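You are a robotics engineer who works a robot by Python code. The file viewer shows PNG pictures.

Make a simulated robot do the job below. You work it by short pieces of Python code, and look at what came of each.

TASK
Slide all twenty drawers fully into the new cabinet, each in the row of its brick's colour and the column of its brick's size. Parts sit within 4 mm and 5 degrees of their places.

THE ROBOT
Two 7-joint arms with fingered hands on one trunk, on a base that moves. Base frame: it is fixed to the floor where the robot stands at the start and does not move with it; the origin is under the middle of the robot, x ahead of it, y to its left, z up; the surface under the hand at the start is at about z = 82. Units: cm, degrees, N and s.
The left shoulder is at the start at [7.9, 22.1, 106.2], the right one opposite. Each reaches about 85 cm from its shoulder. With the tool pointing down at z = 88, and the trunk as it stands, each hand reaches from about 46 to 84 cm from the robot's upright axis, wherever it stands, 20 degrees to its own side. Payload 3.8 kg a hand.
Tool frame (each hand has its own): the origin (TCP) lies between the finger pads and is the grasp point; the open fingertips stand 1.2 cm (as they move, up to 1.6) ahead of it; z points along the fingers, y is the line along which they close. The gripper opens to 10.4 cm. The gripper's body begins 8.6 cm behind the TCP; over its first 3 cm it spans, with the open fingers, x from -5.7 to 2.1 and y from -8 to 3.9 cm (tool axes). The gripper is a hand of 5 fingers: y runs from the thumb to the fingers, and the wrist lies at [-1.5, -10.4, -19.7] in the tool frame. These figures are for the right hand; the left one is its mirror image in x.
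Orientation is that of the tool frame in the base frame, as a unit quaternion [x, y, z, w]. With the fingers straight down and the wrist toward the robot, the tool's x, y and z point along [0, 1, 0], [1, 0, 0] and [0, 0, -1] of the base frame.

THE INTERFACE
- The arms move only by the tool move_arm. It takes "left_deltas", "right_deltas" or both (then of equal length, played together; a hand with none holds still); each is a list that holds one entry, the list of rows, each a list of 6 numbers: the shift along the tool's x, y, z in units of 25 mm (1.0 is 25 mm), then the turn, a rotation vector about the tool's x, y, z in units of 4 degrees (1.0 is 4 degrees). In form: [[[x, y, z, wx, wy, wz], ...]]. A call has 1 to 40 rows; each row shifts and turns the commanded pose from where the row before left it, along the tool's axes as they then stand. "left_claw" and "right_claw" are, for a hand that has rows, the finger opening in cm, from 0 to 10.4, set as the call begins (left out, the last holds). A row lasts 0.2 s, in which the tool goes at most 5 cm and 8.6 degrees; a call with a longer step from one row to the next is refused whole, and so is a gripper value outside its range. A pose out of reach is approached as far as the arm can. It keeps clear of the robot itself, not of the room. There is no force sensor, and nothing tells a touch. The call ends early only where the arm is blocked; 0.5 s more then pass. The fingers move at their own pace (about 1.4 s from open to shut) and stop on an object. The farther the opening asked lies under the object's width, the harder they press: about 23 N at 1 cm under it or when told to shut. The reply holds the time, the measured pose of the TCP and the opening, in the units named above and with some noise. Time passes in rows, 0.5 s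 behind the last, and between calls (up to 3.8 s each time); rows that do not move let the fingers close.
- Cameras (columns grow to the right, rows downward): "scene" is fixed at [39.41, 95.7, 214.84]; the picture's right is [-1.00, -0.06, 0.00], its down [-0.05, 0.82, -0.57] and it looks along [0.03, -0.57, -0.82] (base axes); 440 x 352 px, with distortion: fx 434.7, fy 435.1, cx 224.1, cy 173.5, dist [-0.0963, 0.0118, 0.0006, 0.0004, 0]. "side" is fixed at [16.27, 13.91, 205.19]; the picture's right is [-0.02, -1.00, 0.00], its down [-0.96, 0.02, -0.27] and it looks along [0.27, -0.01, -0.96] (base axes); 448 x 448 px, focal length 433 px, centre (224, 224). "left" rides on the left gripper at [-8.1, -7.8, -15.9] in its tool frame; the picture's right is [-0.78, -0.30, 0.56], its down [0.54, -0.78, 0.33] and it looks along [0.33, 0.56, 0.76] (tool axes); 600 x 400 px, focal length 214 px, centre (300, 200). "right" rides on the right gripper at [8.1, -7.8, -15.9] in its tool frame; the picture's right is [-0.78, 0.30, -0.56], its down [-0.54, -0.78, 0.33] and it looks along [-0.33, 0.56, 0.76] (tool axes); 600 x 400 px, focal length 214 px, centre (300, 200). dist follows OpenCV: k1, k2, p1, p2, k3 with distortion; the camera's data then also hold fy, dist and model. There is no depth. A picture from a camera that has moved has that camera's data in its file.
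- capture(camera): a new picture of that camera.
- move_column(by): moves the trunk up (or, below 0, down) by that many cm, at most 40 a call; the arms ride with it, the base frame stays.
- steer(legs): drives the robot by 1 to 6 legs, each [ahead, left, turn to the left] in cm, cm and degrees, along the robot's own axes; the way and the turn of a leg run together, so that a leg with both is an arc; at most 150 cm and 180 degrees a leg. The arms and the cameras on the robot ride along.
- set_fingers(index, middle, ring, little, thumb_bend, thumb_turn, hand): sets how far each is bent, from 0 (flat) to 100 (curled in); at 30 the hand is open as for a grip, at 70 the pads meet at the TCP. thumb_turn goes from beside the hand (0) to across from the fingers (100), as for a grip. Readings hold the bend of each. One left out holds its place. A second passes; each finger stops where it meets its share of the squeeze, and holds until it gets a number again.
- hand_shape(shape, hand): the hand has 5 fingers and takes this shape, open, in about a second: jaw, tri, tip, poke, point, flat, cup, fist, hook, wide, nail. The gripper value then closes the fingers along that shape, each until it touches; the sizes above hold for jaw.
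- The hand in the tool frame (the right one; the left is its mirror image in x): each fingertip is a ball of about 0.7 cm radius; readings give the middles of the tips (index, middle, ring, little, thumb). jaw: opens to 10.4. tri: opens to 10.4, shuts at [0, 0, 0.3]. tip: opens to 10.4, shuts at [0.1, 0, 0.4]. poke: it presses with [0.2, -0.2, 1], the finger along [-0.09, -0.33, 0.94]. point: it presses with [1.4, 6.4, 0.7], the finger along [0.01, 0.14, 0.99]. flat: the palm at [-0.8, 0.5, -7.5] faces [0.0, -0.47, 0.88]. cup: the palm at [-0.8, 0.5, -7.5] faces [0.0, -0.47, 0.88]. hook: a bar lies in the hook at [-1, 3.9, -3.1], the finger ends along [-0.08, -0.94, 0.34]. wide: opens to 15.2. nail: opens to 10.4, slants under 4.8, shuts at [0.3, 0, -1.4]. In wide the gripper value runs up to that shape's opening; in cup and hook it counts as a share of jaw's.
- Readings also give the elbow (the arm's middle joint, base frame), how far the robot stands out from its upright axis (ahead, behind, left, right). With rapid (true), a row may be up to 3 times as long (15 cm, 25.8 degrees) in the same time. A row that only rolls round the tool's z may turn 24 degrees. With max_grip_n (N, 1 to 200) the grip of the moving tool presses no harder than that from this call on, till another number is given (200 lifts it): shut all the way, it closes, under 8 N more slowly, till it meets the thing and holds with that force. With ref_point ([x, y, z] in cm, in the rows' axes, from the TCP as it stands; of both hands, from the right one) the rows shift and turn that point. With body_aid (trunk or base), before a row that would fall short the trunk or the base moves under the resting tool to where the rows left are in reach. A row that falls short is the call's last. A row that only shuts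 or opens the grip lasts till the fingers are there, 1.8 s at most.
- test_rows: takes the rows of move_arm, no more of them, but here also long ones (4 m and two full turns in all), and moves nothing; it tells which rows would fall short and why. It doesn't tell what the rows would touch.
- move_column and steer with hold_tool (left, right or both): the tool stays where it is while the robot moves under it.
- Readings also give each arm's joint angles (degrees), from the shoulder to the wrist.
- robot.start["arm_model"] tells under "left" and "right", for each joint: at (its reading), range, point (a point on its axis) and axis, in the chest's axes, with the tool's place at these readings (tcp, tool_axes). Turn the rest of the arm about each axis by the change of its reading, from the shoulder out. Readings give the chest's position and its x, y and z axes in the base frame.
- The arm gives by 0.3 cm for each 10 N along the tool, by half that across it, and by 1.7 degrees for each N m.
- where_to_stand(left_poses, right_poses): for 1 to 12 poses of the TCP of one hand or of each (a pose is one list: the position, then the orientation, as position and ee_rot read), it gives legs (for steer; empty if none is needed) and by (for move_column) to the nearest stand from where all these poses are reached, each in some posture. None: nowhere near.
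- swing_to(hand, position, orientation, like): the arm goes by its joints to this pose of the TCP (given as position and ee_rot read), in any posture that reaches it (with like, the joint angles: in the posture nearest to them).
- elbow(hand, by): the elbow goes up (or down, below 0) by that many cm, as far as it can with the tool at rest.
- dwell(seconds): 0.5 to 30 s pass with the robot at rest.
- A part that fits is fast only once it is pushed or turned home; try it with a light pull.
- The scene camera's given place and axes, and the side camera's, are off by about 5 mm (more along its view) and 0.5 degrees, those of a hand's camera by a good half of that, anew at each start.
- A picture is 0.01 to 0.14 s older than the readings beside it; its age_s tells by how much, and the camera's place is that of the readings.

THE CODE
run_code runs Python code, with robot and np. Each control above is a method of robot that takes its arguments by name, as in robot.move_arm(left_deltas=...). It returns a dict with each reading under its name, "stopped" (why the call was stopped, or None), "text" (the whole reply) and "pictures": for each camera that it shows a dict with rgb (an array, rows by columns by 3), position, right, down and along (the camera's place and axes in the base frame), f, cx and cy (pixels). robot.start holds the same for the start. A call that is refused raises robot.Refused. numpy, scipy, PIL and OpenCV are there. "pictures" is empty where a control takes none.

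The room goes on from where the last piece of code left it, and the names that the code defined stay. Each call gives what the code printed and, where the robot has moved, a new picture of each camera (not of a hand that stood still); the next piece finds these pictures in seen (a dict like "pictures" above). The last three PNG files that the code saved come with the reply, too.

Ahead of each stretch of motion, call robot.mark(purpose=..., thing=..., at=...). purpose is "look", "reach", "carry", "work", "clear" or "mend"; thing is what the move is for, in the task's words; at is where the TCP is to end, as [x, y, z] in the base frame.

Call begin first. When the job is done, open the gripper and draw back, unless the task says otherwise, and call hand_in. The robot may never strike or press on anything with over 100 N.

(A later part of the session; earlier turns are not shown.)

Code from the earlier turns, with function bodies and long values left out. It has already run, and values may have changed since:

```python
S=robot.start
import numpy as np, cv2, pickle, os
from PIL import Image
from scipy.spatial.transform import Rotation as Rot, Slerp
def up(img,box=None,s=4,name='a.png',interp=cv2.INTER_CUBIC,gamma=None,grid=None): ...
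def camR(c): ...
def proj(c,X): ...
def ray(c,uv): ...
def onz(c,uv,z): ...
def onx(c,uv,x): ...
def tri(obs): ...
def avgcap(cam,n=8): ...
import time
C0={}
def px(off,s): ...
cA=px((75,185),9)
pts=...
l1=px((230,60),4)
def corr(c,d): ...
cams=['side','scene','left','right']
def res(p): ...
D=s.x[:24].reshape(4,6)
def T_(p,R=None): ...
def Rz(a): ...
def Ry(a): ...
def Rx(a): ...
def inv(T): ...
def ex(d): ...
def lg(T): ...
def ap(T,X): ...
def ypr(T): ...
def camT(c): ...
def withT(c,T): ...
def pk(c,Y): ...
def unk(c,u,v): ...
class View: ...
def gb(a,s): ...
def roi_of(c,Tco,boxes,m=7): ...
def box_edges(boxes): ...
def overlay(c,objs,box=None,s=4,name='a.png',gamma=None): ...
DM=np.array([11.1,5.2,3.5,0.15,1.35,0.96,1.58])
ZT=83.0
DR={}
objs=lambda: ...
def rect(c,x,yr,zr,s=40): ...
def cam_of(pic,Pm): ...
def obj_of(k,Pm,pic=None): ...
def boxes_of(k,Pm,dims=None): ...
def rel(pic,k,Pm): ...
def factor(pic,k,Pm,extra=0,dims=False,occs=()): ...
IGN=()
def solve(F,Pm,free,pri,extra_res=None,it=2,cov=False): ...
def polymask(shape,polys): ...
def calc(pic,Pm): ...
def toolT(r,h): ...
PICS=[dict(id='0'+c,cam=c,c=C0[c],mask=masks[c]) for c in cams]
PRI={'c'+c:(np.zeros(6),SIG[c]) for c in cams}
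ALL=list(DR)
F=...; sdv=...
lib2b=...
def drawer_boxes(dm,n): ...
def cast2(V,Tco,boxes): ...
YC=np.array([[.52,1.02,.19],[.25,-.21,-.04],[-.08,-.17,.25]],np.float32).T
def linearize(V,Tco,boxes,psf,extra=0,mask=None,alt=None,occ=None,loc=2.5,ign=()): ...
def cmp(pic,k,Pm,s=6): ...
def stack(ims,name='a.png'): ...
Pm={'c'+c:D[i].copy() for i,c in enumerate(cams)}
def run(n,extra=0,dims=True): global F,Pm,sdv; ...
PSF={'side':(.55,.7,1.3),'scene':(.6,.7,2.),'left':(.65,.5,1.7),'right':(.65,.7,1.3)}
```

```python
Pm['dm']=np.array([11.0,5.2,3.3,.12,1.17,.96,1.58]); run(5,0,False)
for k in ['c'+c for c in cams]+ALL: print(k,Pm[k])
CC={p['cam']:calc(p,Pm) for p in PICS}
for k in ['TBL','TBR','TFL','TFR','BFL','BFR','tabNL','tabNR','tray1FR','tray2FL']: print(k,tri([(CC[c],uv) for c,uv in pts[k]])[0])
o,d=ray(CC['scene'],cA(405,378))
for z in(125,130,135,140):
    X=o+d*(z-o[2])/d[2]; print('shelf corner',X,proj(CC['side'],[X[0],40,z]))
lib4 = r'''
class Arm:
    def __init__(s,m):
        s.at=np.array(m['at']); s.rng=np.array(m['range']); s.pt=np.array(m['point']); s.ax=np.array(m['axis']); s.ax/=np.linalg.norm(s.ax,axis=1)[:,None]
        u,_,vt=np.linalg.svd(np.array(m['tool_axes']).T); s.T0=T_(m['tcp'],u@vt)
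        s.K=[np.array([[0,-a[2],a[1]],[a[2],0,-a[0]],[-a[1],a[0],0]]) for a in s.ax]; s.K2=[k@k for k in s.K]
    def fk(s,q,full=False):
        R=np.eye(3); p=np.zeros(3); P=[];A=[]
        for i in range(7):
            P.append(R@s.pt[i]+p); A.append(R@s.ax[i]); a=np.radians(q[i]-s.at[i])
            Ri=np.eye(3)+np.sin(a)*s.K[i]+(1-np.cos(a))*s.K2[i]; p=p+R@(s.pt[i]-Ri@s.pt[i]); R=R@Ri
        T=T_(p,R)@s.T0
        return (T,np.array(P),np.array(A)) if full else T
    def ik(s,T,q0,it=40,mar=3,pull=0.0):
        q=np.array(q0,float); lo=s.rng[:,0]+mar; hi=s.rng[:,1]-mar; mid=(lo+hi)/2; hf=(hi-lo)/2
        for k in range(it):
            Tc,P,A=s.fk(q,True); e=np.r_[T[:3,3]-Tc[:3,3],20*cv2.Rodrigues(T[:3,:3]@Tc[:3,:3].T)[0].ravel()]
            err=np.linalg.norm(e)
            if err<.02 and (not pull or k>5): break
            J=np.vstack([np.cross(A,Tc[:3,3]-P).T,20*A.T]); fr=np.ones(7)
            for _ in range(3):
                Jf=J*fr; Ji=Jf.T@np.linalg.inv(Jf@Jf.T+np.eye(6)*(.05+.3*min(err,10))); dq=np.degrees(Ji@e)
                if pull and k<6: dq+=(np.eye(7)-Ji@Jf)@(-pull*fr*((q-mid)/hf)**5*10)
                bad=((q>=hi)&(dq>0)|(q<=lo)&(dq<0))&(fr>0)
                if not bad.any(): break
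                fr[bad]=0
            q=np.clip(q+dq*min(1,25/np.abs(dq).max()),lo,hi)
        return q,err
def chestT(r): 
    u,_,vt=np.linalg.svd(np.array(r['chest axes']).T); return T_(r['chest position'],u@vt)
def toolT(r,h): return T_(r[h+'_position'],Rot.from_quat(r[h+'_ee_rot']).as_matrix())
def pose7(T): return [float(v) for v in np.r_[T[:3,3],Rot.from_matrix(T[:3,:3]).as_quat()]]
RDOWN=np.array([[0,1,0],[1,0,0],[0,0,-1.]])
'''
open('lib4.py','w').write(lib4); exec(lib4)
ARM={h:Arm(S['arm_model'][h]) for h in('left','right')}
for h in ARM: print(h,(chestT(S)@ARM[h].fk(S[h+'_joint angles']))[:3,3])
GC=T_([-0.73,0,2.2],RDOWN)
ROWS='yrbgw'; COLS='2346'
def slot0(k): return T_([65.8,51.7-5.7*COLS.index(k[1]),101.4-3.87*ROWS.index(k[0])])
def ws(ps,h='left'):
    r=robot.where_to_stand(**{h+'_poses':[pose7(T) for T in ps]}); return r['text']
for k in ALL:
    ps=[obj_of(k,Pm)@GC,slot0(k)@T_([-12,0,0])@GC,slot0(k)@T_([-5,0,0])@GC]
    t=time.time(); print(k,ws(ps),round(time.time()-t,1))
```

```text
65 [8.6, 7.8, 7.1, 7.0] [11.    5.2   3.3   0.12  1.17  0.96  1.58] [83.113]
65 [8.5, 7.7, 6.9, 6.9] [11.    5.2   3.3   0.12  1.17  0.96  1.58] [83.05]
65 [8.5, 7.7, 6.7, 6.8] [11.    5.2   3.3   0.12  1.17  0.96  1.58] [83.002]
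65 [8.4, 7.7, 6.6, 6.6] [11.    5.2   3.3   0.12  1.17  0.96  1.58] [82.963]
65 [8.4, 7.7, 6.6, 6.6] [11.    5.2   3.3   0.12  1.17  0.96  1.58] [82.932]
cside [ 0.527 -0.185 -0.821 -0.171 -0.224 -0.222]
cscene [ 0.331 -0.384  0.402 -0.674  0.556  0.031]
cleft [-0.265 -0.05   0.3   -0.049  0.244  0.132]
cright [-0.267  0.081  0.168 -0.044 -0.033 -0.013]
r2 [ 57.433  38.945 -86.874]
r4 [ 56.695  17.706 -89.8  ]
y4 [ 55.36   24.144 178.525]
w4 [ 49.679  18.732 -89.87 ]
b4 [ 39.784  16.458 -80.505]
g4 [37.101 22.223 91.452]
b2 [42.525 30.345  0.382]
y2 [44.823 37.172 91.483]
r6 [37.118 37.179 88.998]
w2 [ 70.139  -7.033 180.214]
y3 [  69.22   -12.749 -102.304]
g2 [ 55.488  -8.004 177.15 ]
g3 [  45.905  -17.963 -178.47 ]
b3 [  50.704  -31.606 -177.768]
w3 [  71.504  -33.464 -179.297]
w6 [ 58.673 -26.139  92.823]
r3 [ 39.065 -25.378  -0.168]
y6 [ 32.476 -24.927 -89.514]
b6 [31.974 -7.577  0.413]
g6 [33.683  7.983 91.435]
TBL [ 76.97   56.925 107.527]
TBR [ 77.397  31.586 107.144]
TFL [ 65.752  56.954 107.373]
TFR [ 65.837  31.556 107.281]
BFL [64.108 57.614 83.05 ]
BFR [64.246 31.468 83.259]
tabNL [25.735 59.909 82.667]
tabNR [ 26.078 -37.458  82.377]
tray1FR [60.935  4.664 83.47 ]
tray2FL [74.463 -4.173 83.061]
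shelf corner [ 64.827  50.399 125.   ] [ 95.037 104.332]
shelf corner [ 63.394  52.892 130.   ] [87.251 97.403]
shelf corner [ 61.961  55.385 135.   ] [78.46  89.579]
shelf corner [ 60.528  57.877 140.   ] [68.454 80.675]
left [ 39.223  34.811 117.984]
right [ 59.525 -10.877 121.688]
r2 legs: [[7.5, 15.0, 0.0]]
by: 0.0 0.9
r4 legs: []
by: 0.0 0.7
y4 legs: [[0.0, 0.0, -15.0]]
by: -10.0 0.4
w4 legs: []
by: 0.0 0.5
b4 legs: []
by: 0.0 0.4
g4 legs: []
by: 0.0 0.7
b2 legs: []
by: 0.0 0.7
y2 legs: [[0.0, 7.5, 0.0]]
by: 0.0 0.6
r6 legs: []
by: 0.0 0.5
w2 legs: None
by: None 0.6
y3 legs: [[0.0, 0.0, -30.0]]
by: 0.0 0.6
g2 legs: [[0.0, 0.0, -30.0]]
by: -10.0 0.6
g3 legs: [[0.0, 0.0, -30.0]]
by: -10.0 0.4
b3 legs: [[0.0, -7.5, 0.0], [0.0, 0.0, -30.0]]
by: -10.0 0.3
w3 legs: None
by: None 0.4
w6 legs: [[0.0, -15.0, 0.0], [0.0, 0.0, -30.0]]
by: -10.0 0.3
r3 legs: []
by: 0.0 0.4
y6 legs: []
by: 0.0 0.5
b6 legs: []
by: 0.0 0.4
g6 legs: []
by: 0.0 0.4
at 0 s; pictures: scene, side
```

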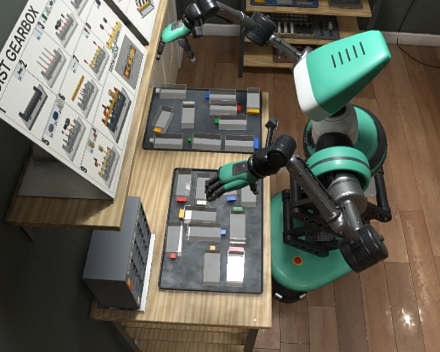

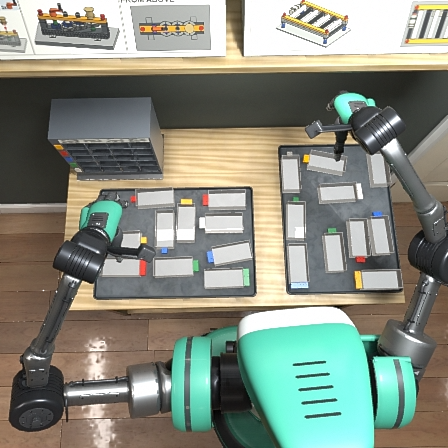

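```python
rng=np.random.default_rng(0)
def sols(h,T,Tch,n=24,mar=4):
    A=ARM[h]; Tl=inv(Tch)@T; out=[]
    for i in range(n):
        q,e=A.ik(Tl,rng.uniform(A.rng[:,0]*.8,A.rng[:,1]*.8),mar=mar)
        if e<.05:
            _,P,_=A.fk(q,True); out.append(np.r_[q,ap(Tch,P[3])])
    return np.array(out)
def summ(o):
    if len(o)==0: return '   none'
    s=''
    for sg in(-1,1):
        a=o[o[:,5]*sg>0]
        if len(a):
            a=a[np.argsort(a[:,9])]; s+='   lo %s\n   hi %s\n'%(np.round(a[0]).astype(int),np.round(a[-1]).astype(int))
    return s.rstrip()
Tch0=chestT(S); np.set_printoptions(linewidth=200)
t=time.time()
for k in ['r2','r4','b2','y2','r6','g4','g6','y4','b6','y6','r3']:
    print(k); print(summ(sols('left',obj_of(k,Pm)@GC,Tch0)))
for k in ['w2','w6','y2','y6']:
    print('slot',k); print(summ(sols('left',slot0(k)@T_([-6,0,0])@GC,Tch0)))
print(time.time()-t)
```

```text
r2
   lo [  71   43  -19   55   81 -110  -86   28   41   96]
   hi [ 129   13  142   55 -121  -91 -135   34   30  116]
   lo [ 72  47 -26  55 -93 107  95  27  42  97]
   hi [-44 142   8  55   7  79  65  29  40 116]
r4
   lo [ 67  37 -33  82  88 -96 -58  29  38  93]
   hi [100  51 -86  82 120 -72 -64  28  43 105]
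   lo [  60   22  -12   82 -111  110  119   29   33   89]
   hi [-41 143  33  82 -13  56  91  29  38 118]
b2
   none
y2
   lo [  41  -19   16  121  -69 -111   37   23   13   82]
   hi [-26 122  30 121  81 -95 142  21  46 117]
   lo [  41  -19   16  121  111  111 -143   23   13   82]
   hi [-21 127  24 121 -95  90 -37  21  45 120]
r6
   lo [ -24  100   34  138   69 -110  141   14   51  110]
   hi [  -6  112   13  138   76 -100  144   15   49  116]
g4
   lo [ 128   48 -116  134  -88  110   -7   28   42  114]
   hi [-34 142  47 134 -80  96  -9  27  39 121]
g6
   lo [ 165   -8 -133  122  140  -71  168   23   16  130]
   hi [ 165   -8 -133  122  140  -71  168   23   16  130]
   lo [ 120   18 -104  122  -74  110   13   36   28  113]
   hi [ 145    8 -122  122  -59   89    3   31   23  124]
y4
   lo [ 119   22 -127   51  133 -111 -161   35   31  111]
   hi [ 123  -18  138   51 -144 -107  161   36   15  113]
   lo [ 119   22 -127   51  -47  111   19   35   31  111]
   hi [124 -17 142  51  33 106 -18  36  15 113]
b6
   lo [ 105    6  -93  131   58 -108  121   37   22  106]
   hi [ 105    6  -93  131   58 -108  121   37   22  106]
   lo [ 102    6  -91  132 -124  111  -60   37   22  105]
   hi [ 103    6  -92  132 -124  110  -60   37   22  105]
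y6
   lo [ 47 -19 -54 101  34 -97 -14  24  10  85]
   hi [112  -1 -98 101  87 -45  15  37  19 110]
   lo [  47  -19  -54  101 -146   97  166   24   10   85]
   hi [ 147  -13 -121  101  -34   14  166   29   13  124]
r3
   none
slot w2
   lo [ 58  25  29  80  18 -99 -30  28  36  89]
   hi [-16 118   8  80 124 -35  -9  17  48 117]
   lo [  57   27   27   80 -159   98  151   27   36   89]
   hi [-19 143 -18  80  12  26 129  23  40 124]
slot w6
   lo [ 46  32   3 104  32 -98   5  24  37  87]
   hi [-13 143   1 104 114 -18  31  21  40 126]
   lo [ 64 -18  39 104 158 102 138  31  15  90]
   hi [151 -16 143 104  92  39  96  29  16 125]
slot y2
   lo [  80   53   -9   71   51 -100  -10   25   45  101]
   hi [ -5 139  -7  71 160 -47 -25  18  41 126]
   lo [  81   35   15   71 -158  110  156   31   39   99]
   hi [ -6 143 -12  71 -12  46 151  19  40 127]
slot y6
   lo [ 81  54 -27  95  60 -99  20  26  45 101]
   hi [ 166  -16  140   95 -117  -49  -58   24   16  130]
   lo [ 91 -19  44  95 138 111 133  36  15 102]
   hi [164 -18 137  95  66  51 121  24  15 130]
2.530758857727051
at 0 s; pictures: none, as the robot has not moved
```

```python
up(C0['scene']['rgb'],(220,0,440,352),4,'a.png',gamma=.6)
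up(C0['side']['rgb'],(60,280,448,448),4,'b.png',gamma=.6)
up(C0['left']['rgb'],(270,250,600,400),4,'c.png',gamma=.6)
X,e=tri([(CC['scene'],(298,260.5)),(CC['left'],l1(1305,1188))]); print('estop',X,e)
for p in[(290,302),(272,270),(272,200),(330,285),(387,140),(245,72),(365,72)]: print(p,onz(CC['scene'],p,0),onz(CC['scene'],p,25))
lib5=r'''
def rows_of(T0,Ts):
    out=[];T=T0
    for T2 in Ts:
        d=lg(inv(T)@T2); out.append([float(round(v,5)) for v in np.r_[d[:3]/2.5,d[3:]/4]]); T=T2
    return out
'''
exec(lib5)
T0=toolT(S,'left')
for T in [T_([0,0,-10])@T0, obj_of('b2',Pm)@GC, T_([40,0,0])@T0]:
    r=robot.test_rows(left_deltas=[rows_of(T0,[T])]); print({k:v for k,v in r.items() if k!='pictures'})
```

```text
estop [ 7.513 14.075 26.829] [array([-0.03,  0.01]), array([0.05, 0.05])]
(290, 302) [ 7.877 25.135  0.   ] [11.513 33.285 25.   ]
(272, 270) [16.828  8.494  0.   ] [19.422 18.581 25.   ]
(272, 200) [ 16.453 -34.067   0.   ] [ 19.091 -19.024  25.   ]
(330, 285) [-13.07   15.304   0.   ] [-6.995 24.599 25.   ]
(387, 140) [-58.27  -82.793   0.   ] [-46.932 -62.078  25.   ]
(245, 72) [  34.433 -139.433   -0.   ] [  34.977 -112.123   25.   ]
(365, 72) [ -52.749 -145.685    0.   ] [ -42.054 -117.647   25.   ]
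{'stopped': None, 'text': 'every row is in reach\nleft fingertips at the last pose, as now bent (base frame): [[45.0, 34.3, 107.8], [45.1, 36.0, 107.7], [45.2, 37.7, 108.1], [44.9, 39.2, 110.0], [33.3, 34.9, 107.9]]', 'every row is in reach': '', 'left fingertips at the last pose, as now bent (base frame)': [[45.0, 34.3, 107.8], [45.1, 36.0, 107.7], [45.2, 37.7, 108.1], [44.9, 39.2, 110.0], [33.3, 34.9, 107.9]]}
{'stopped': None, 'text': 'every row is in reach\nleft fingertips at the last pose, as now bent (base frame): [[47.6, 29.7, 84.8], [47.7, 31.4, 84.7], [47.7, 33.1, 85.1], [47.4, 34.6, 87.0], [35.9, 30.3, 84.9]]', 'every row is in reach': '', 'left fingertips at the last pose, as now bent (base frame)': [[47.6, 29.7, 84.8], [47.7, 31.4, 84.7], [47.7, 33.1, 85.1], [47.4, 34.6, 87.0], [35.9, 30.3, 84.9]]}
{'stopped': None, 'text': 'left hand would fall short: row 1 (row 1: joint 2 at its end (1 is at the shoulder); short by 11.0 cm and 0.0 degrees; no clear posture reaches the last pose from here; it does with the base 20.0 cm ahead and 0.0 to the left; with body_aid the robot looks for a place from which the rows are in reach)\nleft fingertips at the last pose, as now bent (base frame): [[85.0, 34.2, 117.8], [85.1, 35.9, 117.7], [85.2, 37.6, 118.1], [84.9, 39.1, 120.0], [73.3, 34.8, 117.9]]', 'left hand would fall short': 'row 1 (row 1: joint 2 at its end (1 is at the shoulder); short by 11.0 cm and 0.0 degrees; no clear posture reaches the last pose from here; it does with the base 20.0 cm ahead and 0.0 to the left; with body_aid the robot looks for a place from which the rows are in reach)', 'left fingertips at the last pose, as now bent (base frame)': [[85.0, 34.2, 117.8], [85.1, 35.9, 117.7], [85.2, 37.6, 118.1], [84.9, 39.1, 120.0], [73.3, 34.8, 117.9]]}
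at 0 s; pictures: scene, side, a.png, b.png, c.png
```

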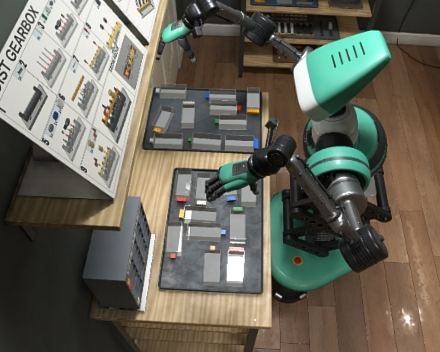

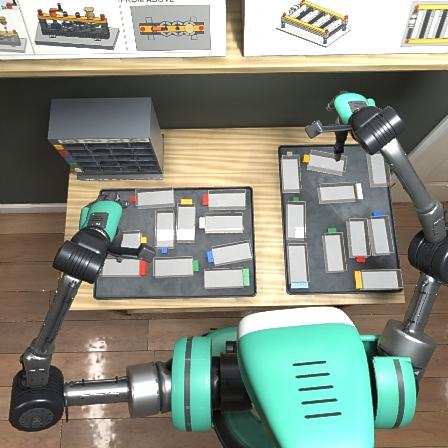

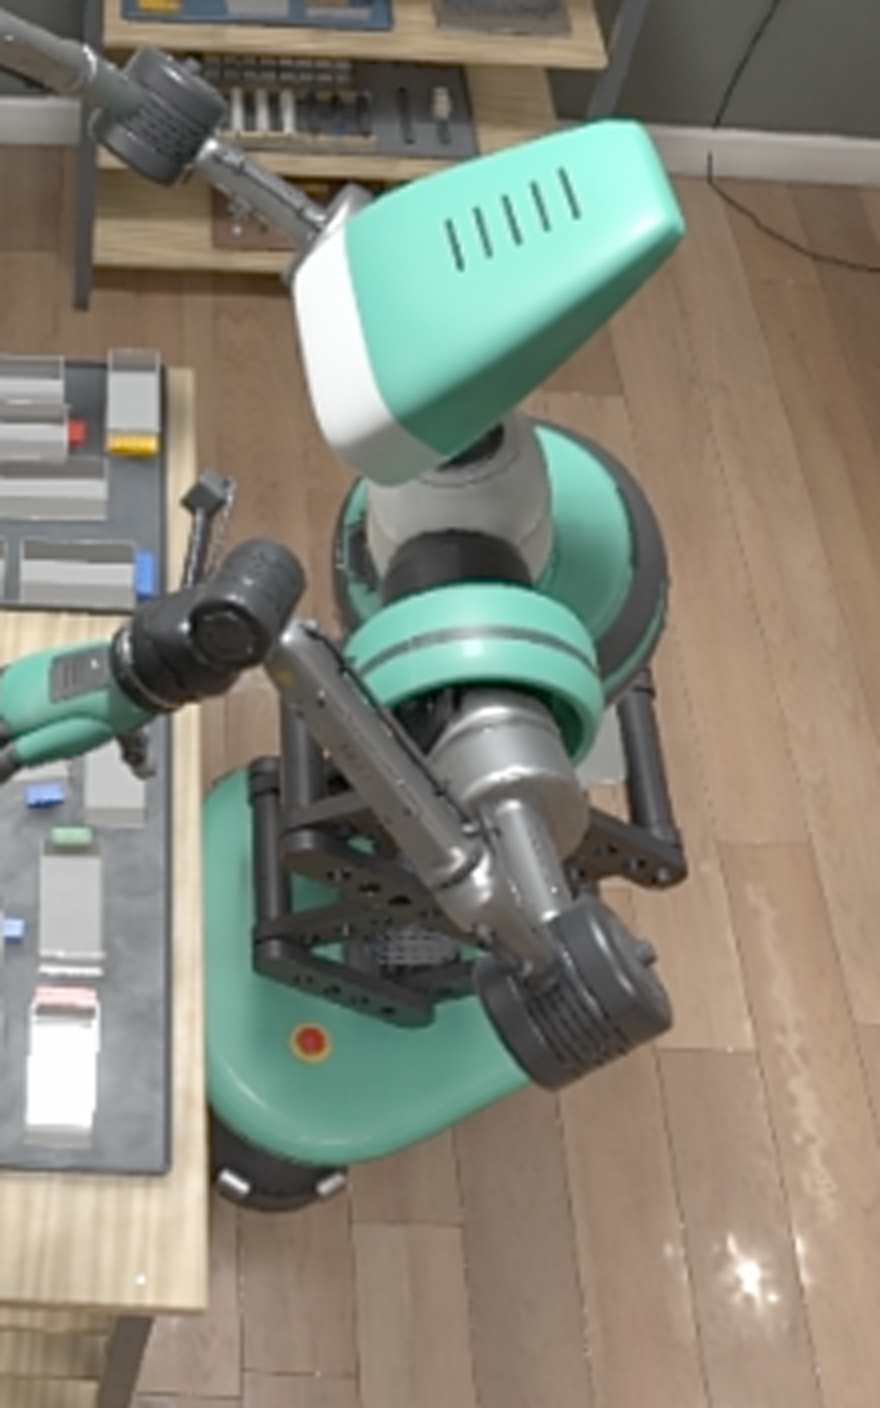

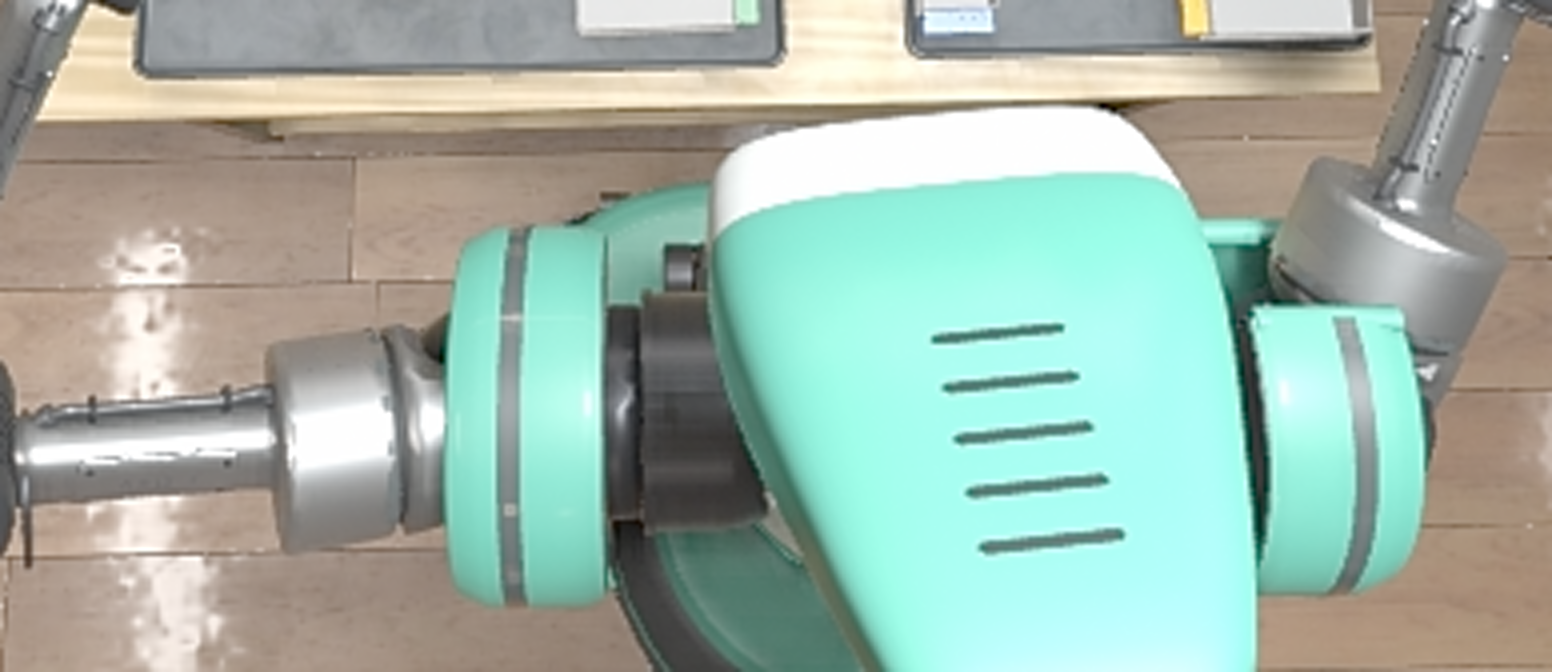

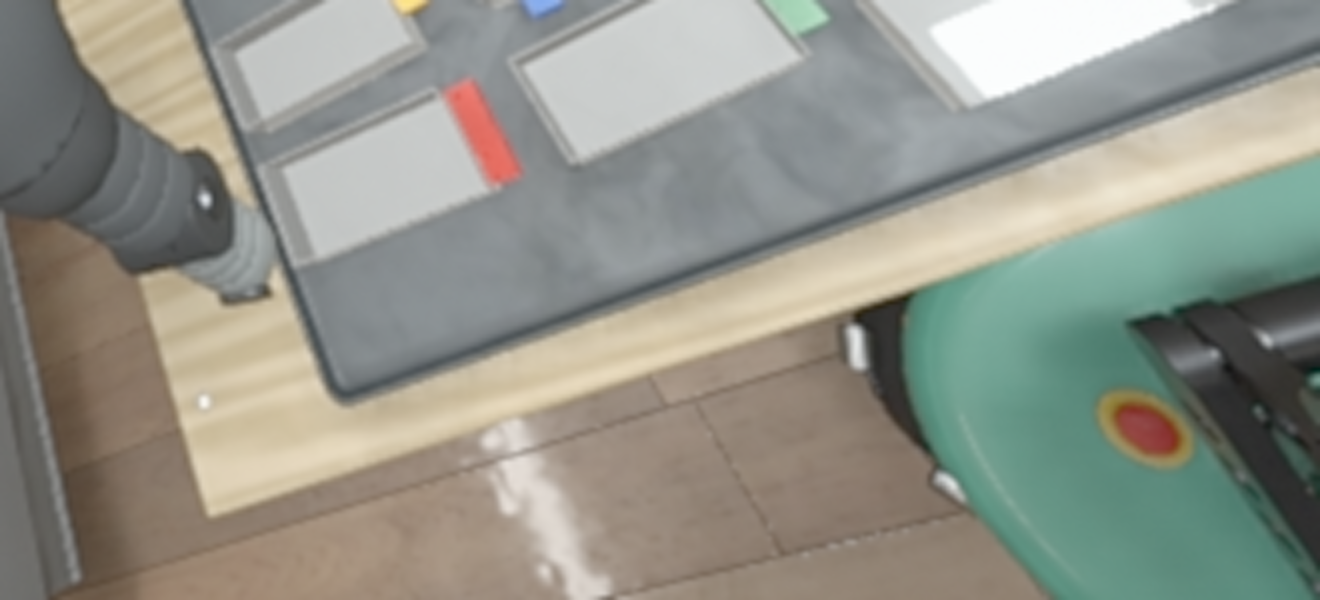

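```python
lib6=r'''
def rotm(a,t):
    K=np.array([[0,-a[2],a[1]],[a[2],0,-a[0]],[-a[1],a[0],0]]); t=np.asarray(t)[...,None,None]
    return np.eye(3)+np.sin(t)*K+(1-np.cos(t))*(K@K)
def ang_about(a,u,v):
    u=u-(u@a)[...,None]*a; v=v-(v@a)[...,None]*a
    return np.arctan2(np.cross(u,v)@a,(u*v).sum(-1))
def dec3(R,a1,a2,a3):
    w=R@a3; A=a1@a3-(a1@a2)*(a2@a3); B=a1@np.cross(a2,a3); C=w@a1-(a1@a2)*(a2@a3); ph=np.arctan2(B,A); dl=np.arccos(np.clip(C/np.hypot(A,B),-1,1)); out=[]
    for sg in(1,-1):
        t2=ph+sg*dl; R2=rotm(a2,t2); t1=ang_about(a1,R2@a3,w); R3=np.swapaxes(rotm(a1,t1)@R2,-1,-2)@R
        e=np.cross(a3,a2); t3=ang_about(a3,np.broadcast_to(e,w.shape),R3@e); out.append(np.degrees(np.stack([t1,t2,t3],-1)))
    return out
PSI=np.radians(np.arange(-180,180,4.))
wrap=lambda a:(a+180)%360-180
def ikall(A,Tl):
    """q[family(4),psi,7], elbow[psi,3] in chest axes, shoulder-wrist distance"""
    Sh=A.pt[1]; W0=A.pt[5]; E0=A.pt[3]; W=ap(Tl@inv(A.T0),W0); d=np.linalg.norm(W-Sh)
    if not hasattr(A,'q4'):
        A.q4=np.arange(8,150,.25); A.w4=E0+rotm(A.ax[3],np.radians(A.q4-A.at[3]))@(W0-E0); A.d4=np.linalg.norm(A.w4-Sh,axis=1); i=A.d4.argmax(); A.q4=A.q4[i:]; A.d4=A.d4[i:]
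    if d>A.d4[0] or d<A.d4[-1]: return None,None,d
    q4=np.interp(-d,-A.d4,A.q4); R4=rotm(A.ax[3],np.radians(q4-A.at[3])); u0=(E0+R4@(W0-E0)-Sh)/d; u0/=np.linalg.norm(u0); u=(W-Sh)/d
    e0=E0-Sh; e0=e0-(e0@u0)*u0; e0/=np.linalg.norm(e0); e=np.array([0,0,-1.]); e=e-(e@u)*u; e/=np.linalg.norm(e)
    Rs=rotm(u,PSI)@(np.c_[u,e,np.cross(u,e)]@np.c_[u0,e0,np.cross(u0,e0)].T)
    Rw=np.swapaxes(Rs@R4,-1,-2)@(Tl[:3,:3]@A.T0[:3,:3].T); Q=[]
    sh=dec3(Rs,*A.ax[:3]); wr=dec3(Rw,*A.ax[4:]); mid=A.rng.mean(1)
    for s_ in sh:
        for w_ in wr:
            q=np.c_[s_+A.at[:3],np.full(len(PSI),q4),w_+A.at[4:]]; Q.append(mid+wrap(q-mid))
    return np.array(Q),Sh+Rs@(E0-Sh),d
def margins(A,Tw,Tch,zmin=97):
    Q,E,d=ikall(A,inv(Tch)@Tw)
    if Q is None: return None,np.full((4,len(PSI)),-50.),None
    m=np.minimum(Q-A.rng[:,0],A.rng[:,1]-Q); m[...,3]=np.minimum(m[...,3]*1.5,Q[...,3]-20); m=m.min(-1); Ew=ap(Tch,E)
    m=np.minimum(m,(Ew[:,2]-zmin)*3); m=np.minimum(m,(np.hypot(E[:,0],E[:,1])-22)*3)
    return Q,m,Ew
def chest_guess(x,y,hd,by,pitch=14): return T_([x,y,0],Rz(hd))@T_([4.11*pitch/14,0,107.05+by],Ry(pitch))
'''
open('lib6.py','w').write(lib6); exec(lib6)
A=ARM['left']; Q,m,E=margins(A,toolT(S,'left'),Tch0)
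i=np.argmin(np.linalg.norm(E-S['left_elbow'],axis=1)); print(np.degrees(PSI[i]),Q[:,i],E[i],A.d4[[0,-1]],np.interp(144,A.q4,A.d4))
print(lg(inv(Tch0@A.fk(Q[0,i]))@toolT(S,'left')))
LT=['r2','r4','w4','b4','y2','r6','g4','g6','b2','y4']; RT=['y3','w6','y6','b6','r3','g2','g3','b3']
def best(T,Tch):
    Q,m,E=margins(A,T,Tch); return m.max(1)
print('      ',LT+RT)
for st in [(0,0,0,0,14),(0,0,0,10,14),(0,0,0,10,0),(4,4,0,10,0),(4,4,0,18,0),(0,0,-15,10,0),(0,0,-15,18,0),(0,0,-30,0,14),(0,0,-30,10,14),(0,0,-30,10,0),(0,-10,-30,10,0),(0,-10,-30,18,0),(0,-15,-30,0,14)]:
    Tch=chest_guess(*st)
    print(st,np.round([best(obj_of(k,Pm)@GC,Tch).max() for k in LT+RT]).astype(int),np.round([best(slot0(k)@T_([dx,0,0])@GC,Tch).max() for k in['w2','w6','y2','y6'] for dx in(-12,-5)]).astype(int))
```

```text
64.0 [[  36.443  110.226   25.832  109.858  -68.141   92.58  -152.555]
 [  36.443  110.226   25.832  109.858  111.862  -92.574   27.448]
 [ 216.458   69.784 -154.185  109.858  -68.141   92.58  -152.555]
 [ 216.458   69.784 -154.185  109.858  111.862  -92.574   27.448]] [  6.116  49.035 117.572] [62.278 22.164] 25.021923578400543
[-0.009 -0.016 -0.007 -0.     0.     0.   ]
       ['r2', 'r4', 'w4', 'b4', 'y2', 'r6', 'g4', 'g6', 'b2', 'y4', 'y3', 'w6', 'y6', 'b6', 'r3', 'g2', 'g3', 'b3']
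(0, 0, 0, 0, 14) [ 31  37  35  22  22   8  15  25   1   7 -50 -50  23  19   1 -50 -50 -50] [44 37 40 34 45 40 42 39]
(0, 0, 0, 10, 14) [ 30  48  47  28  22  15  16  23   8  12 -50 -50  23  22   2 -50 -50 -50] [55 51 43 49 53 53 42 50]
(0, 0, 0, 10, 0) [-50  43  49  42  20  17  17  22  20 -50 -50 -50  23  26   2 -50 -50 -50] [53 43 51 51 53 45 50 51]
(4, 4, 0, 10, 0) [ 38  49  48  28  18  16  19  23   6  13 -50 -50  15  18  -7 -50 -50 -50] [54 53 39 50 53 52 37 48]
(4, 4, 0, 18, 0) [ 26  50  57  40  23  19  20  22  20   1 -50 -50  15  19  -7 -50 -50 -50] [67 56 49 63 55 62 36 55]
(0, 0, -15, 10, 0) [ 31  49  51  26  32  13  13  20   8  17 -50 -50  40  19  19 -50 -50 -50] [40 54 41 55 38 52 39 51]
(0, 0, -15, 18, 0) [ 17  53  65  38  26  26  17  22  21  19 -50 -50  39  22  18 -50 -50 -50] [47 48 51 66 38 51 37 55]
(0, 0, -30, 0, 14) [ 34  40  28   0   9 -50 -50  -5 -50  23  35 -50  25 -50  30  18  29 -50] [34 40 23 28 24 30 20 29]
(0, 0, -30, 10, 14) [ 43  46  34   7  16  -5 -50   3  -3  28  29 -50  31  -2  28  24  33 -50] [42 41 26 33 31 35 25 28]
(0, 0, -30, 10, 0) [ 42  53  42  15  24   2   1  15   1  23 -50 -50  44   6  29  19  29 -50] [40 41 31 32 41 44 23 30]
(0, -10, -30, 10, 0) [-50  49  36  27  29  18   0  -3  23  24  18 -50  19 -50  26  21  32 -50] [42 30 39 41 37 32 38 41]
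(0, -10, -30, 18, 0) [-50  55  45  32  37  29  14  12  29  25 -50 -50  32   0  27  25  34 -50] [40 19 33 39 44 34 44 44]
(0, -15, -30, 0, 14) [-50  35  23  25  36  19 -50 -50  30  26  35  12 -50 -50   3  18  25  25] [ 31   5  35  40  14 -50  25  29]
at 0 s; pictures: none, as the robot has not moved
```

```python
for z in(10,20,30,40): print('low shelf corner if z=',z,onz(CC['side'],(128,314.5),z))
g=obj_of('r2',Pm)@GC
robot.mark(purpose='reach',thing='drawer with the red 2x2 brick',at=pose7(g)[:3])
r=robot.move_column(by=14,hold_tool='both'); print(r['text'])
r=robot.hand_shape(shape='tri',hand='left'); print(r['text'])
R_=r
```

```text
low shelf corner if z= 10 [28.698 56.414 10.   ]
low shelf corner if z= 20 [28.062 54.219 20.   ]
low shelf corner if z= 30 [27.425 52.024 30.   ]
low shelf corner if z= 40 [26.788 49.829 40.   ]
time_s: 2.7
left_position: [39.18, 34.87, 117.9]
left_ee_rot: [0.707, 0.707, 0.0, -0.001]
left_width: 10.37
left_shape: jaw
left_bend: [30.0, 30.0, 30.0, 30.0, 30.0, 97.0]
left_fingertips: [[-0.56, 5.82, 0.28], [1.09, 5.85, 0.39], [2.84, 5.97, 0.02], [4.28, 5.62, -1.93], [-0.1, -5.84, 0.13]]
left_joint angles: [24.4, 75.9, 18.4, 126.1, 79.6, -98.7, 31.1]
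left_elbow: [8.03, 50.47, 116.52]
right_position: [59.45, -10.77, 121.77]
right_ee_rot: [0.707, 0.707, -0.001, -0.001]
right_width: 10.35
right_shape: jaw
right_bend: [30.0, 30.0, 30.0, 30.0, 30.0, 97.0]
right_fingertips: [[0.6, 5.81, 0.3], [-1.09, 5.97, 0.34], [-2.87, 5.91, 0.03], [-4.35, 5.64, -1.93], [-0.03, -5.94, 0.19]]
right_joint angles: [104.9, 30.3, -71.1, 81.2, -113.0, 91.1, -133.2]
right_elbow: [28.85, -34.36, 126.94]
trunk travel left (down, up): [-29.0, 16.6]
robot x, y, heading: [0.21, 0.1, -0.2]
stands out: [67.1, 33.1, 58.0, 42.1]
chest position: [-0.83, 0.04, 121.83]
chest axes: [[0.9971, 0.0, -0.0759], [0.0, 1.0, -0.0001], [0.0759, 0.0001, 0.9971]]
time_s: 3.6
left_position: [39.07, 34.88, 118.09]
left_ee_rot: [0.707, 0.707, 0.0, 0.0]
left_width: 10.17
left_shape: tri
left_bend: [31.0, 30.0, 93.0, 92.0, 30.0, 97.0]
left_fingertips: [[-0.83, 5.79, 0.28], [0.94, 5.87, 0.42], [2.46, -0.69, -5.23], [3.71, -0.94, -5.61], [-0.1, -5.84, 0.13]]
left_joint angles: [24.5, 76.0, 18.3, 126.1, 79.7, -98.7, 31.1]
left_elbow: [8.03, 50.47, 116.52]
right_position: [59.48, -10.75, 121.81]
right_ee_rot: [0.707, 0.707, -0.001, -0.001]
right_width: 10.35
right_shape: jaw
right_bend: [30.0, 30.0, 30.0, 30.0, 30.0, 97.0]
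right_fingertips: [[0.6, 5.81, 0.3], [-1.09, 5.97, 0.34], [-2.87, 5.91, 0.03], [-4.35, 5.64, -1.93], [-0.03, -5.94, 0.19]]
right_joint angles: [104.9, 30.2, -71.1, 81.0, -113.0, 91.0, -133.3]
right_elbow: [29.19, -34.53, 127.26]
trunk travel left (down, up): [-29.0, 16.6]
robot x, y, heading: [0.21, 0.1, -0.2]
stands out: [67.1, 33.1, 58.0, 42.0]
chest position: [-0.85, 0.04, 121.83]
chest axes: [[0.9971, 0.0, -0.0757], [0.0, 1.0, -0.0001], [0.0757, 0.0001, 0.9971]]
at 4 s; pictures: scene, side
```

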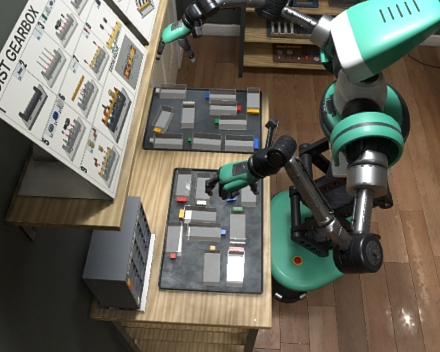

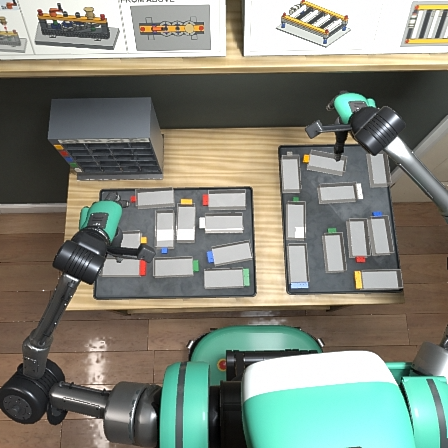

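```python
def cap(cam,n=4):
    ims=[];ps=[]
    for i in range(n):
        p=robot.capture(camera=cam)['pictures'][cam]; ims.append(p['rgb'].astype(np.float32)); ps.append(p)
    c=dict(ps[-1]); c['rgb']=np.mean(ims,0)
    for k in('position','right','down','along'): c[k]=np.mean([p[k] for p in ps],0)
    return c
c1s=cap('side',2); c1c=cap('scene',2); c1l=cap('left')
print(c1l['position'],ap(inv(toolT(R_,'left')),c1l['position']), ap(inv(toolT(S,'left')),C0['left']['position']),ap(inv(toolT(S,'right')),C0['right']['position']))
up(c1s['rgb'],(100,290,400,400),5,'a.png',gamma=.7); up(c1c['rgb'],(190,110,330,352),6,'b.png',gamma=.6); up(c1l['rgb'],(100,80,400,360),4,'c.png',gamma=.7)
print(onz(CC['side'],(255,326),25),onz(CC['side'],(255,326),10))
for p in[(274,294),(290,302),(306,296)]: print(onz(CC['scene'],p,5),onz(CC['scene'],p,12))
Tch1=chestT(R_)
def chest_at(x,y,hd,Tc=Tch1): return T_([x,y,0],Rz(hd))@Tc
print('      ',LT+RT)
for st in [(0,0,0),(4,0,0),(4,4,0),(0,0,-15),(2,2,-15),(0,0,-20),(0,4,-20),(0,0,-25),(0,-8,-25),(0,-15,-30),(0,-18,-30),(0,-20,-20),(0,-15,-40)]:
    Tch=chest_at(*st)
    print(st,np.round([best(obj_of(k,Pm)@GC,Tch).max() for k in LT+RT]).astype(int),np.round([best(slot0(k)@T_([dx,0,0])@GC,Tch).max() for k in['w2','w6','y2','y6'] for dx in(-12,-5)]).astype(int))
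```

```text
[ 31.28  26.81 134.1 ] [ -8.07  -7.79 -16.01] [ -8.11  -7.9  -15.97] [  7.99   -7.805 -16.058]
[22.38   1.157 25.   ] [22.89   0.144 10.   ]
[16.439 23.078  5.   ] [17.196 25.483 12.   ]
[ 8.604 26.765  5.   ] [ 9.622 29.047 12.   ]
[ 0.568 23.376  5.   ] [ 1.855 25.771 12.   ]
       ['r2', 'r4', 'w4', 'b4', 'y2', 'r6', 'g4', 'g6', 'b2', 'y4', 'y3', 'w6', 'y6', 'b6', 'r3', 'g2', 'g3', 'b3']
(0, 0, 0) [-50  34  53  50  24  20  19  22  29 -50 -50 -50  22  27   2 -50 -50 -50] [58 36 59 58 58 43 55 56]
(4, 0, 0) [ 16  50  54  38  23  19  19  21  19   7 -50 -50  23  23   2 -50 -50 -50] [63 49 51 59 56 56 43 55]
(4, 4, 0) [ 28  52  53  37  21  17  19  23  15   5 -50 -50  15  19  -7 -50 -50 -50] [62 57 47 58 55 58 38 53]
(0, 0, -15) [ 21  55  59  34  23  22  17  20  16  17 -50 -50  39  24  18 -50 -50 -50] [45 51 48 62 39 53 40 55]
(2, 2, -15) [ 36  57  60  27  22  15  17  20   9  18 -50 -50  35  23  13 -50 -50 -50] [41 54 39 61 36 48 31 54]
(0, 0, -20) [ 28  58  63  30  36  18  15  21  13  19 -50 -50  44  23  23 -50 -50 -50] [38 51 42 53 41 44 35 48]
(0, 4, -20) [ 38  58  60  27  25  16  17  20   9  19 -50 -50  37  24  15 -50 -50 -50] [37 50 39 54 36 44 30 51]
(0, 0, -25) [ 32  61  54  26  36  14  16  19  11  21 -50 -50  47  19  26 -50  13 -50] [36 44 34 45 43 46 30 39]
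(0, -8, -25) [-50  55  50  34  40  23  12  15  25  22 -50 -50  38   1  29  18  31 -50] [37 32 33 42 42 40 32 36]
(0, -15, -30) [-50  50  41  26  33  31  12   2  33  23   5   6  18 -50  25  22  33   2] [ 23 -50  36  39  32   1  42  47]
(0, -18, -30) [-50  44  42  28  36  33  15   1  36  21   7  18  13 -50  22  22  32  20] [-50 -50  36  39  15 -50  42  47]
(0, -20, -20) [-50  32  50  36  42  31  23   8  30 -50 -50 -50  21 -50  27  19  29 -50] [-50 -50  39  44 -50 -50  44  45]
(0, -15, -40) [-50  42  32  35  35  36   9  -5  41  26  29  19   8 -50  19  25  35  30] [ 16 -50  41  37  27 -50  39  42]
at 4 s; pictures: a.png, b.png, c.png
```

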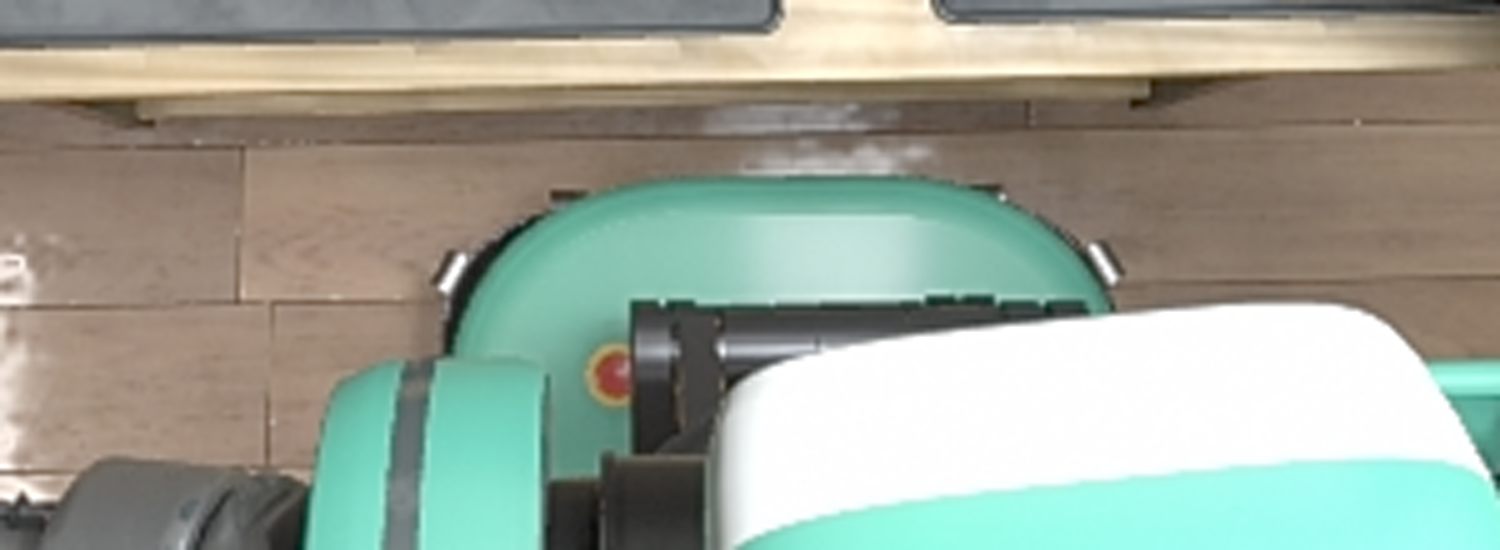

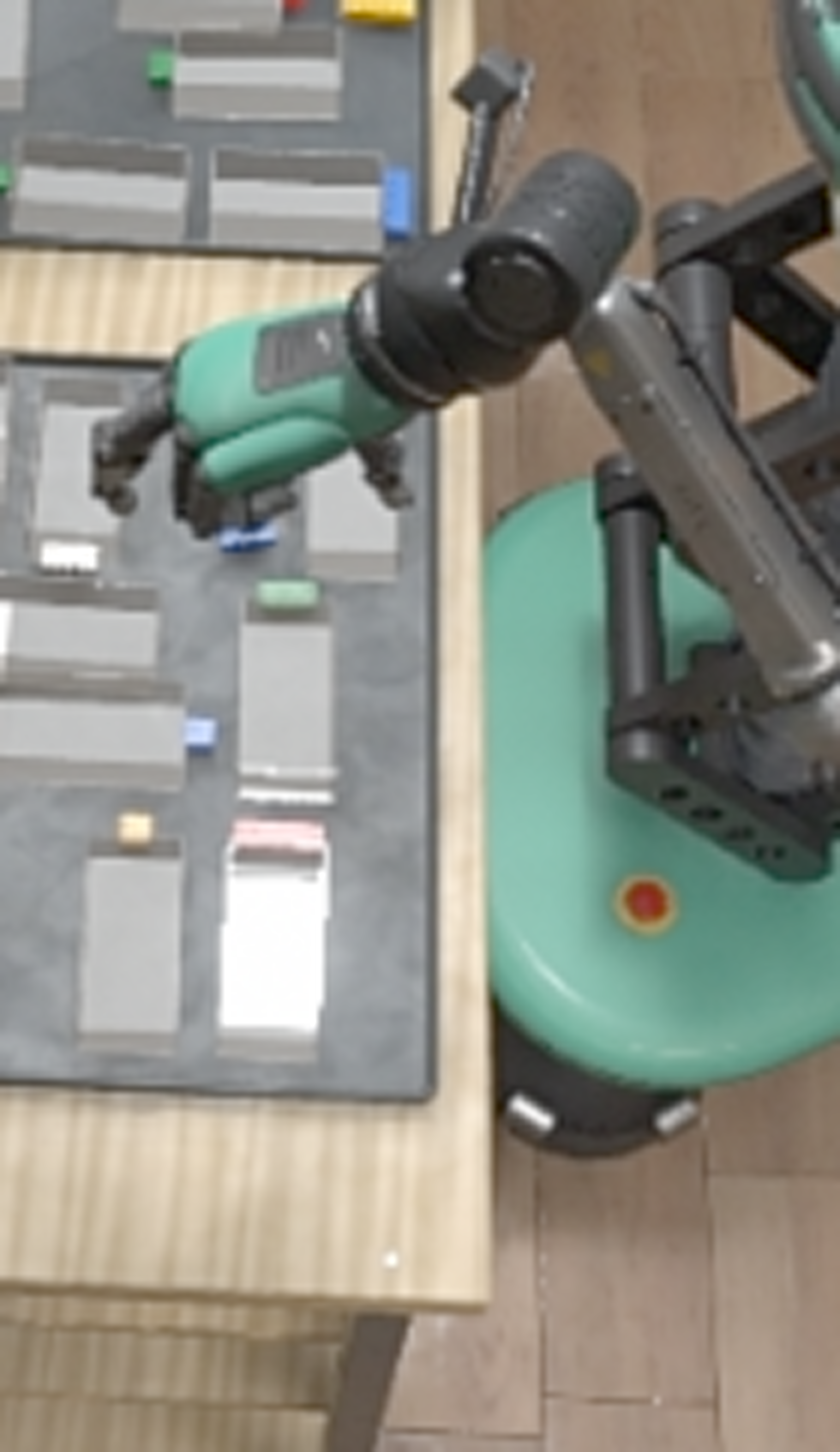

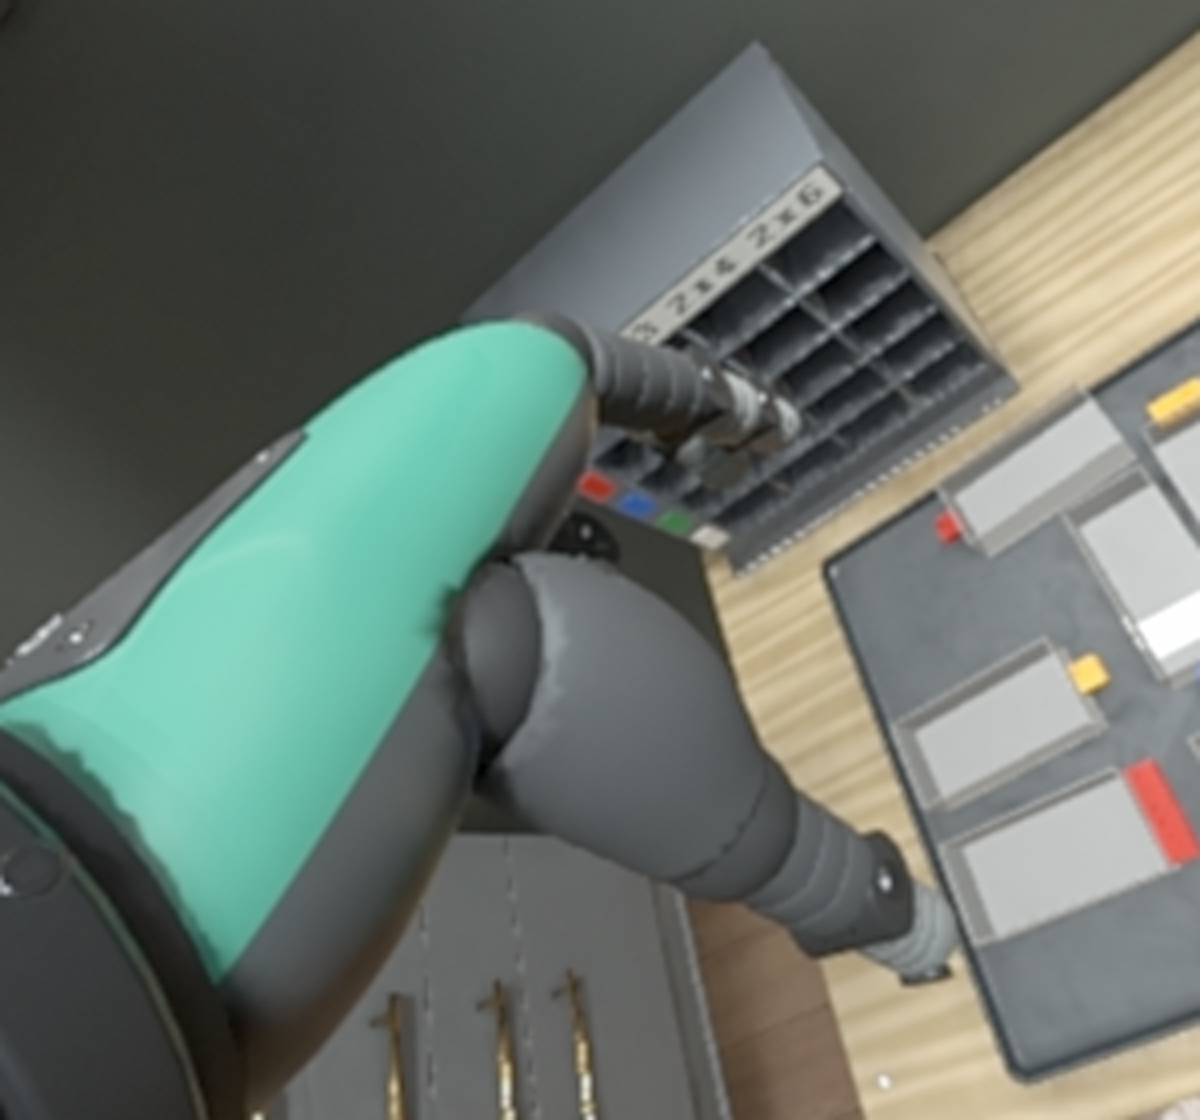

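```python
lib7=r'''
def interp(Ta,Tb,s):
    rv=Rot.from_matrix(Ta[:3,:3].T@Tb[:3,:3]).as_rotvec()
    return T_(Ta[:3,3]*(1-s)+Tb[:3,3]*s,Ta[:3,:3]@Rot.from_rotvec(rv*s).as_matrix())
def path(T0,wps,v=4.0,w=7.8,win=1.5):
    """wps: pose or (pose, cm per row); corners are rounded over win rows"""
    P=[T0]; tt=[0.]
    for x in wps:
        T,vv=x if isinstance(x,tuple) else (x,v)
        d=lg(inv(P[-1])@T); tt.append(tt[-1]+max(np.linalg.norm(d[:3])/vv,np.linalg.norm(d[3:])/w,1e-3)); P.append(T)
    tt=np.array(tt); n=max(1,int(np.ceil(tt[-1]+win-1e-6))); tt*=max(n-win,1e-3)/tt[-1]
    def at(t):
        t=min(max(t,0),tt[-1]); i=min(np.searchsorted(tt,t,side='right')-1,len(P)-2); return interp(P[i],P[i+1],(t-tt[i])/(tt[i+1]-tt[i]))
    out=[]
    for k in range(1,n):
        Ts=[at(k-win*(j+.5)/8) for j in range(8)]
        out.append(T_(np.mean([T[:3,3] for T in Ts],0),Rot.from_matrix([T[:3,:3] for T in Ts]).mean().as_matrix()))
    return out+[P[-1]]
def yaw_of(T): return np.degrees(np.arctan2(T[1,1],T[0,1]))
def test(Ts,T0,h='left'):
    Ts=list(Ts)
    if len(Ts)>40: Ts=[Ts[int(round(i))] for i in np.linspace(len(Ts)/40-1,len(Ts)-1,40)]
    return robot.test_rows(**{h+'_deltas':[rows_of(T0,Ts)]})['text'].split('\n')[0]
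def cmd_pose(h='left'):
    """the commanded pose, read off test_rows (nothing moves)"""
    key=h+' fingertips at the last pose, as now bent (base frame)'; O=[];D=[]
    for d in [(0,0,0),(41.3,0,0),(-40.7,0,0),(0,41.9,0),(0,-40.3,0),(0,0,41.1),(0,0,-40.9)]:
        O.append(np.array(robot.test_rows(**{h+'_deltas':[[list(d)+[0,0,0]]]})[key])); D.append(np.array(d)*2.5)
    O=np.array(O).reshape(-1,3); Q=(np.array(D)[:,None]+np.array(R_[h+'_fingertips'])[None]).reshape(-1,3)
    R=Rot.align_vectors(O-O.mean(0),Q-Q.mean(0))[0].as_matrix(); return T_(O.mean(0)-R@Q.mean(0),R)
def brief(r,h='left'):
    T=toolT(r,h); print('t',r['time_s'],'stopped',r['stopped'],'pos',r[h+'_position'],'w',r[h+'_width'],'q',r[h+'_joint angles'],'elb',r[h+'_elbow'],'chest',r['chest position']); print('  tips',r[h+'_fingertips'],r[h+'_bend'])
'''
open('lib7.py','w').write(lib7); exec(lib7)
r=robot.steer(legs=[[0,0,-20]]); R_=r; brief(r); print(r['robot x, y, heading'],r['right_position'])
t=time.time(); TC=cmd_pose(); print(time.time()-t); print('cmd',ypr(TC),'meas-cmd',lg(inv(TC)@toolT(r,'left')))
g=obj_of('r2',Pm)@GC; pre=T_([0,0,4.5])@g
Ts=path(TC,[T_([0,0,4])@pre,pre]); print(len(Ts),test(Ts,TC))
pi=slot0('r2')@T_([-12.5,0,.1])@GC
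print(test(Ts+path(pre,[g])+path(g,[T_([0,0,6])@g,T_([-3,0,0])@pi,pi,T_([6,0,0])@pi]),TC))
```

```text
t 4.9 stopped None pos [48.61, 19.55, 118.09] w 10.17 q [24.6, 76.2, 18.2, 126.1, 79.8, -98.6, 31.1] elb [24.63, 44.9, 116.51] chest [-0.72, 0.23, 121.83]
  tips [[-0.83, 5.79, 0.28], [0.94, 5.87, 0.42], [2.47, -0.71, -5.45], [3.69, -0.79, -6.21], [0.04, -5.97, 0.17]] [31.0, 30.0, 95.0, 96.0, 30.0, 97.0]
[-0.39, 0.02, -19.8] [52.42, -30.33, 121.86]
6.2839579582214355
cmd [  48.58    19.711  118.074   70.385   -0.052 -179.911] meas-cmd [-0.142  0.082 -0.016  0.071 -0.08  -0.078]
12 every row is in reach
every row is in reach
at 5 s; pictures: scene, right, left, side
```

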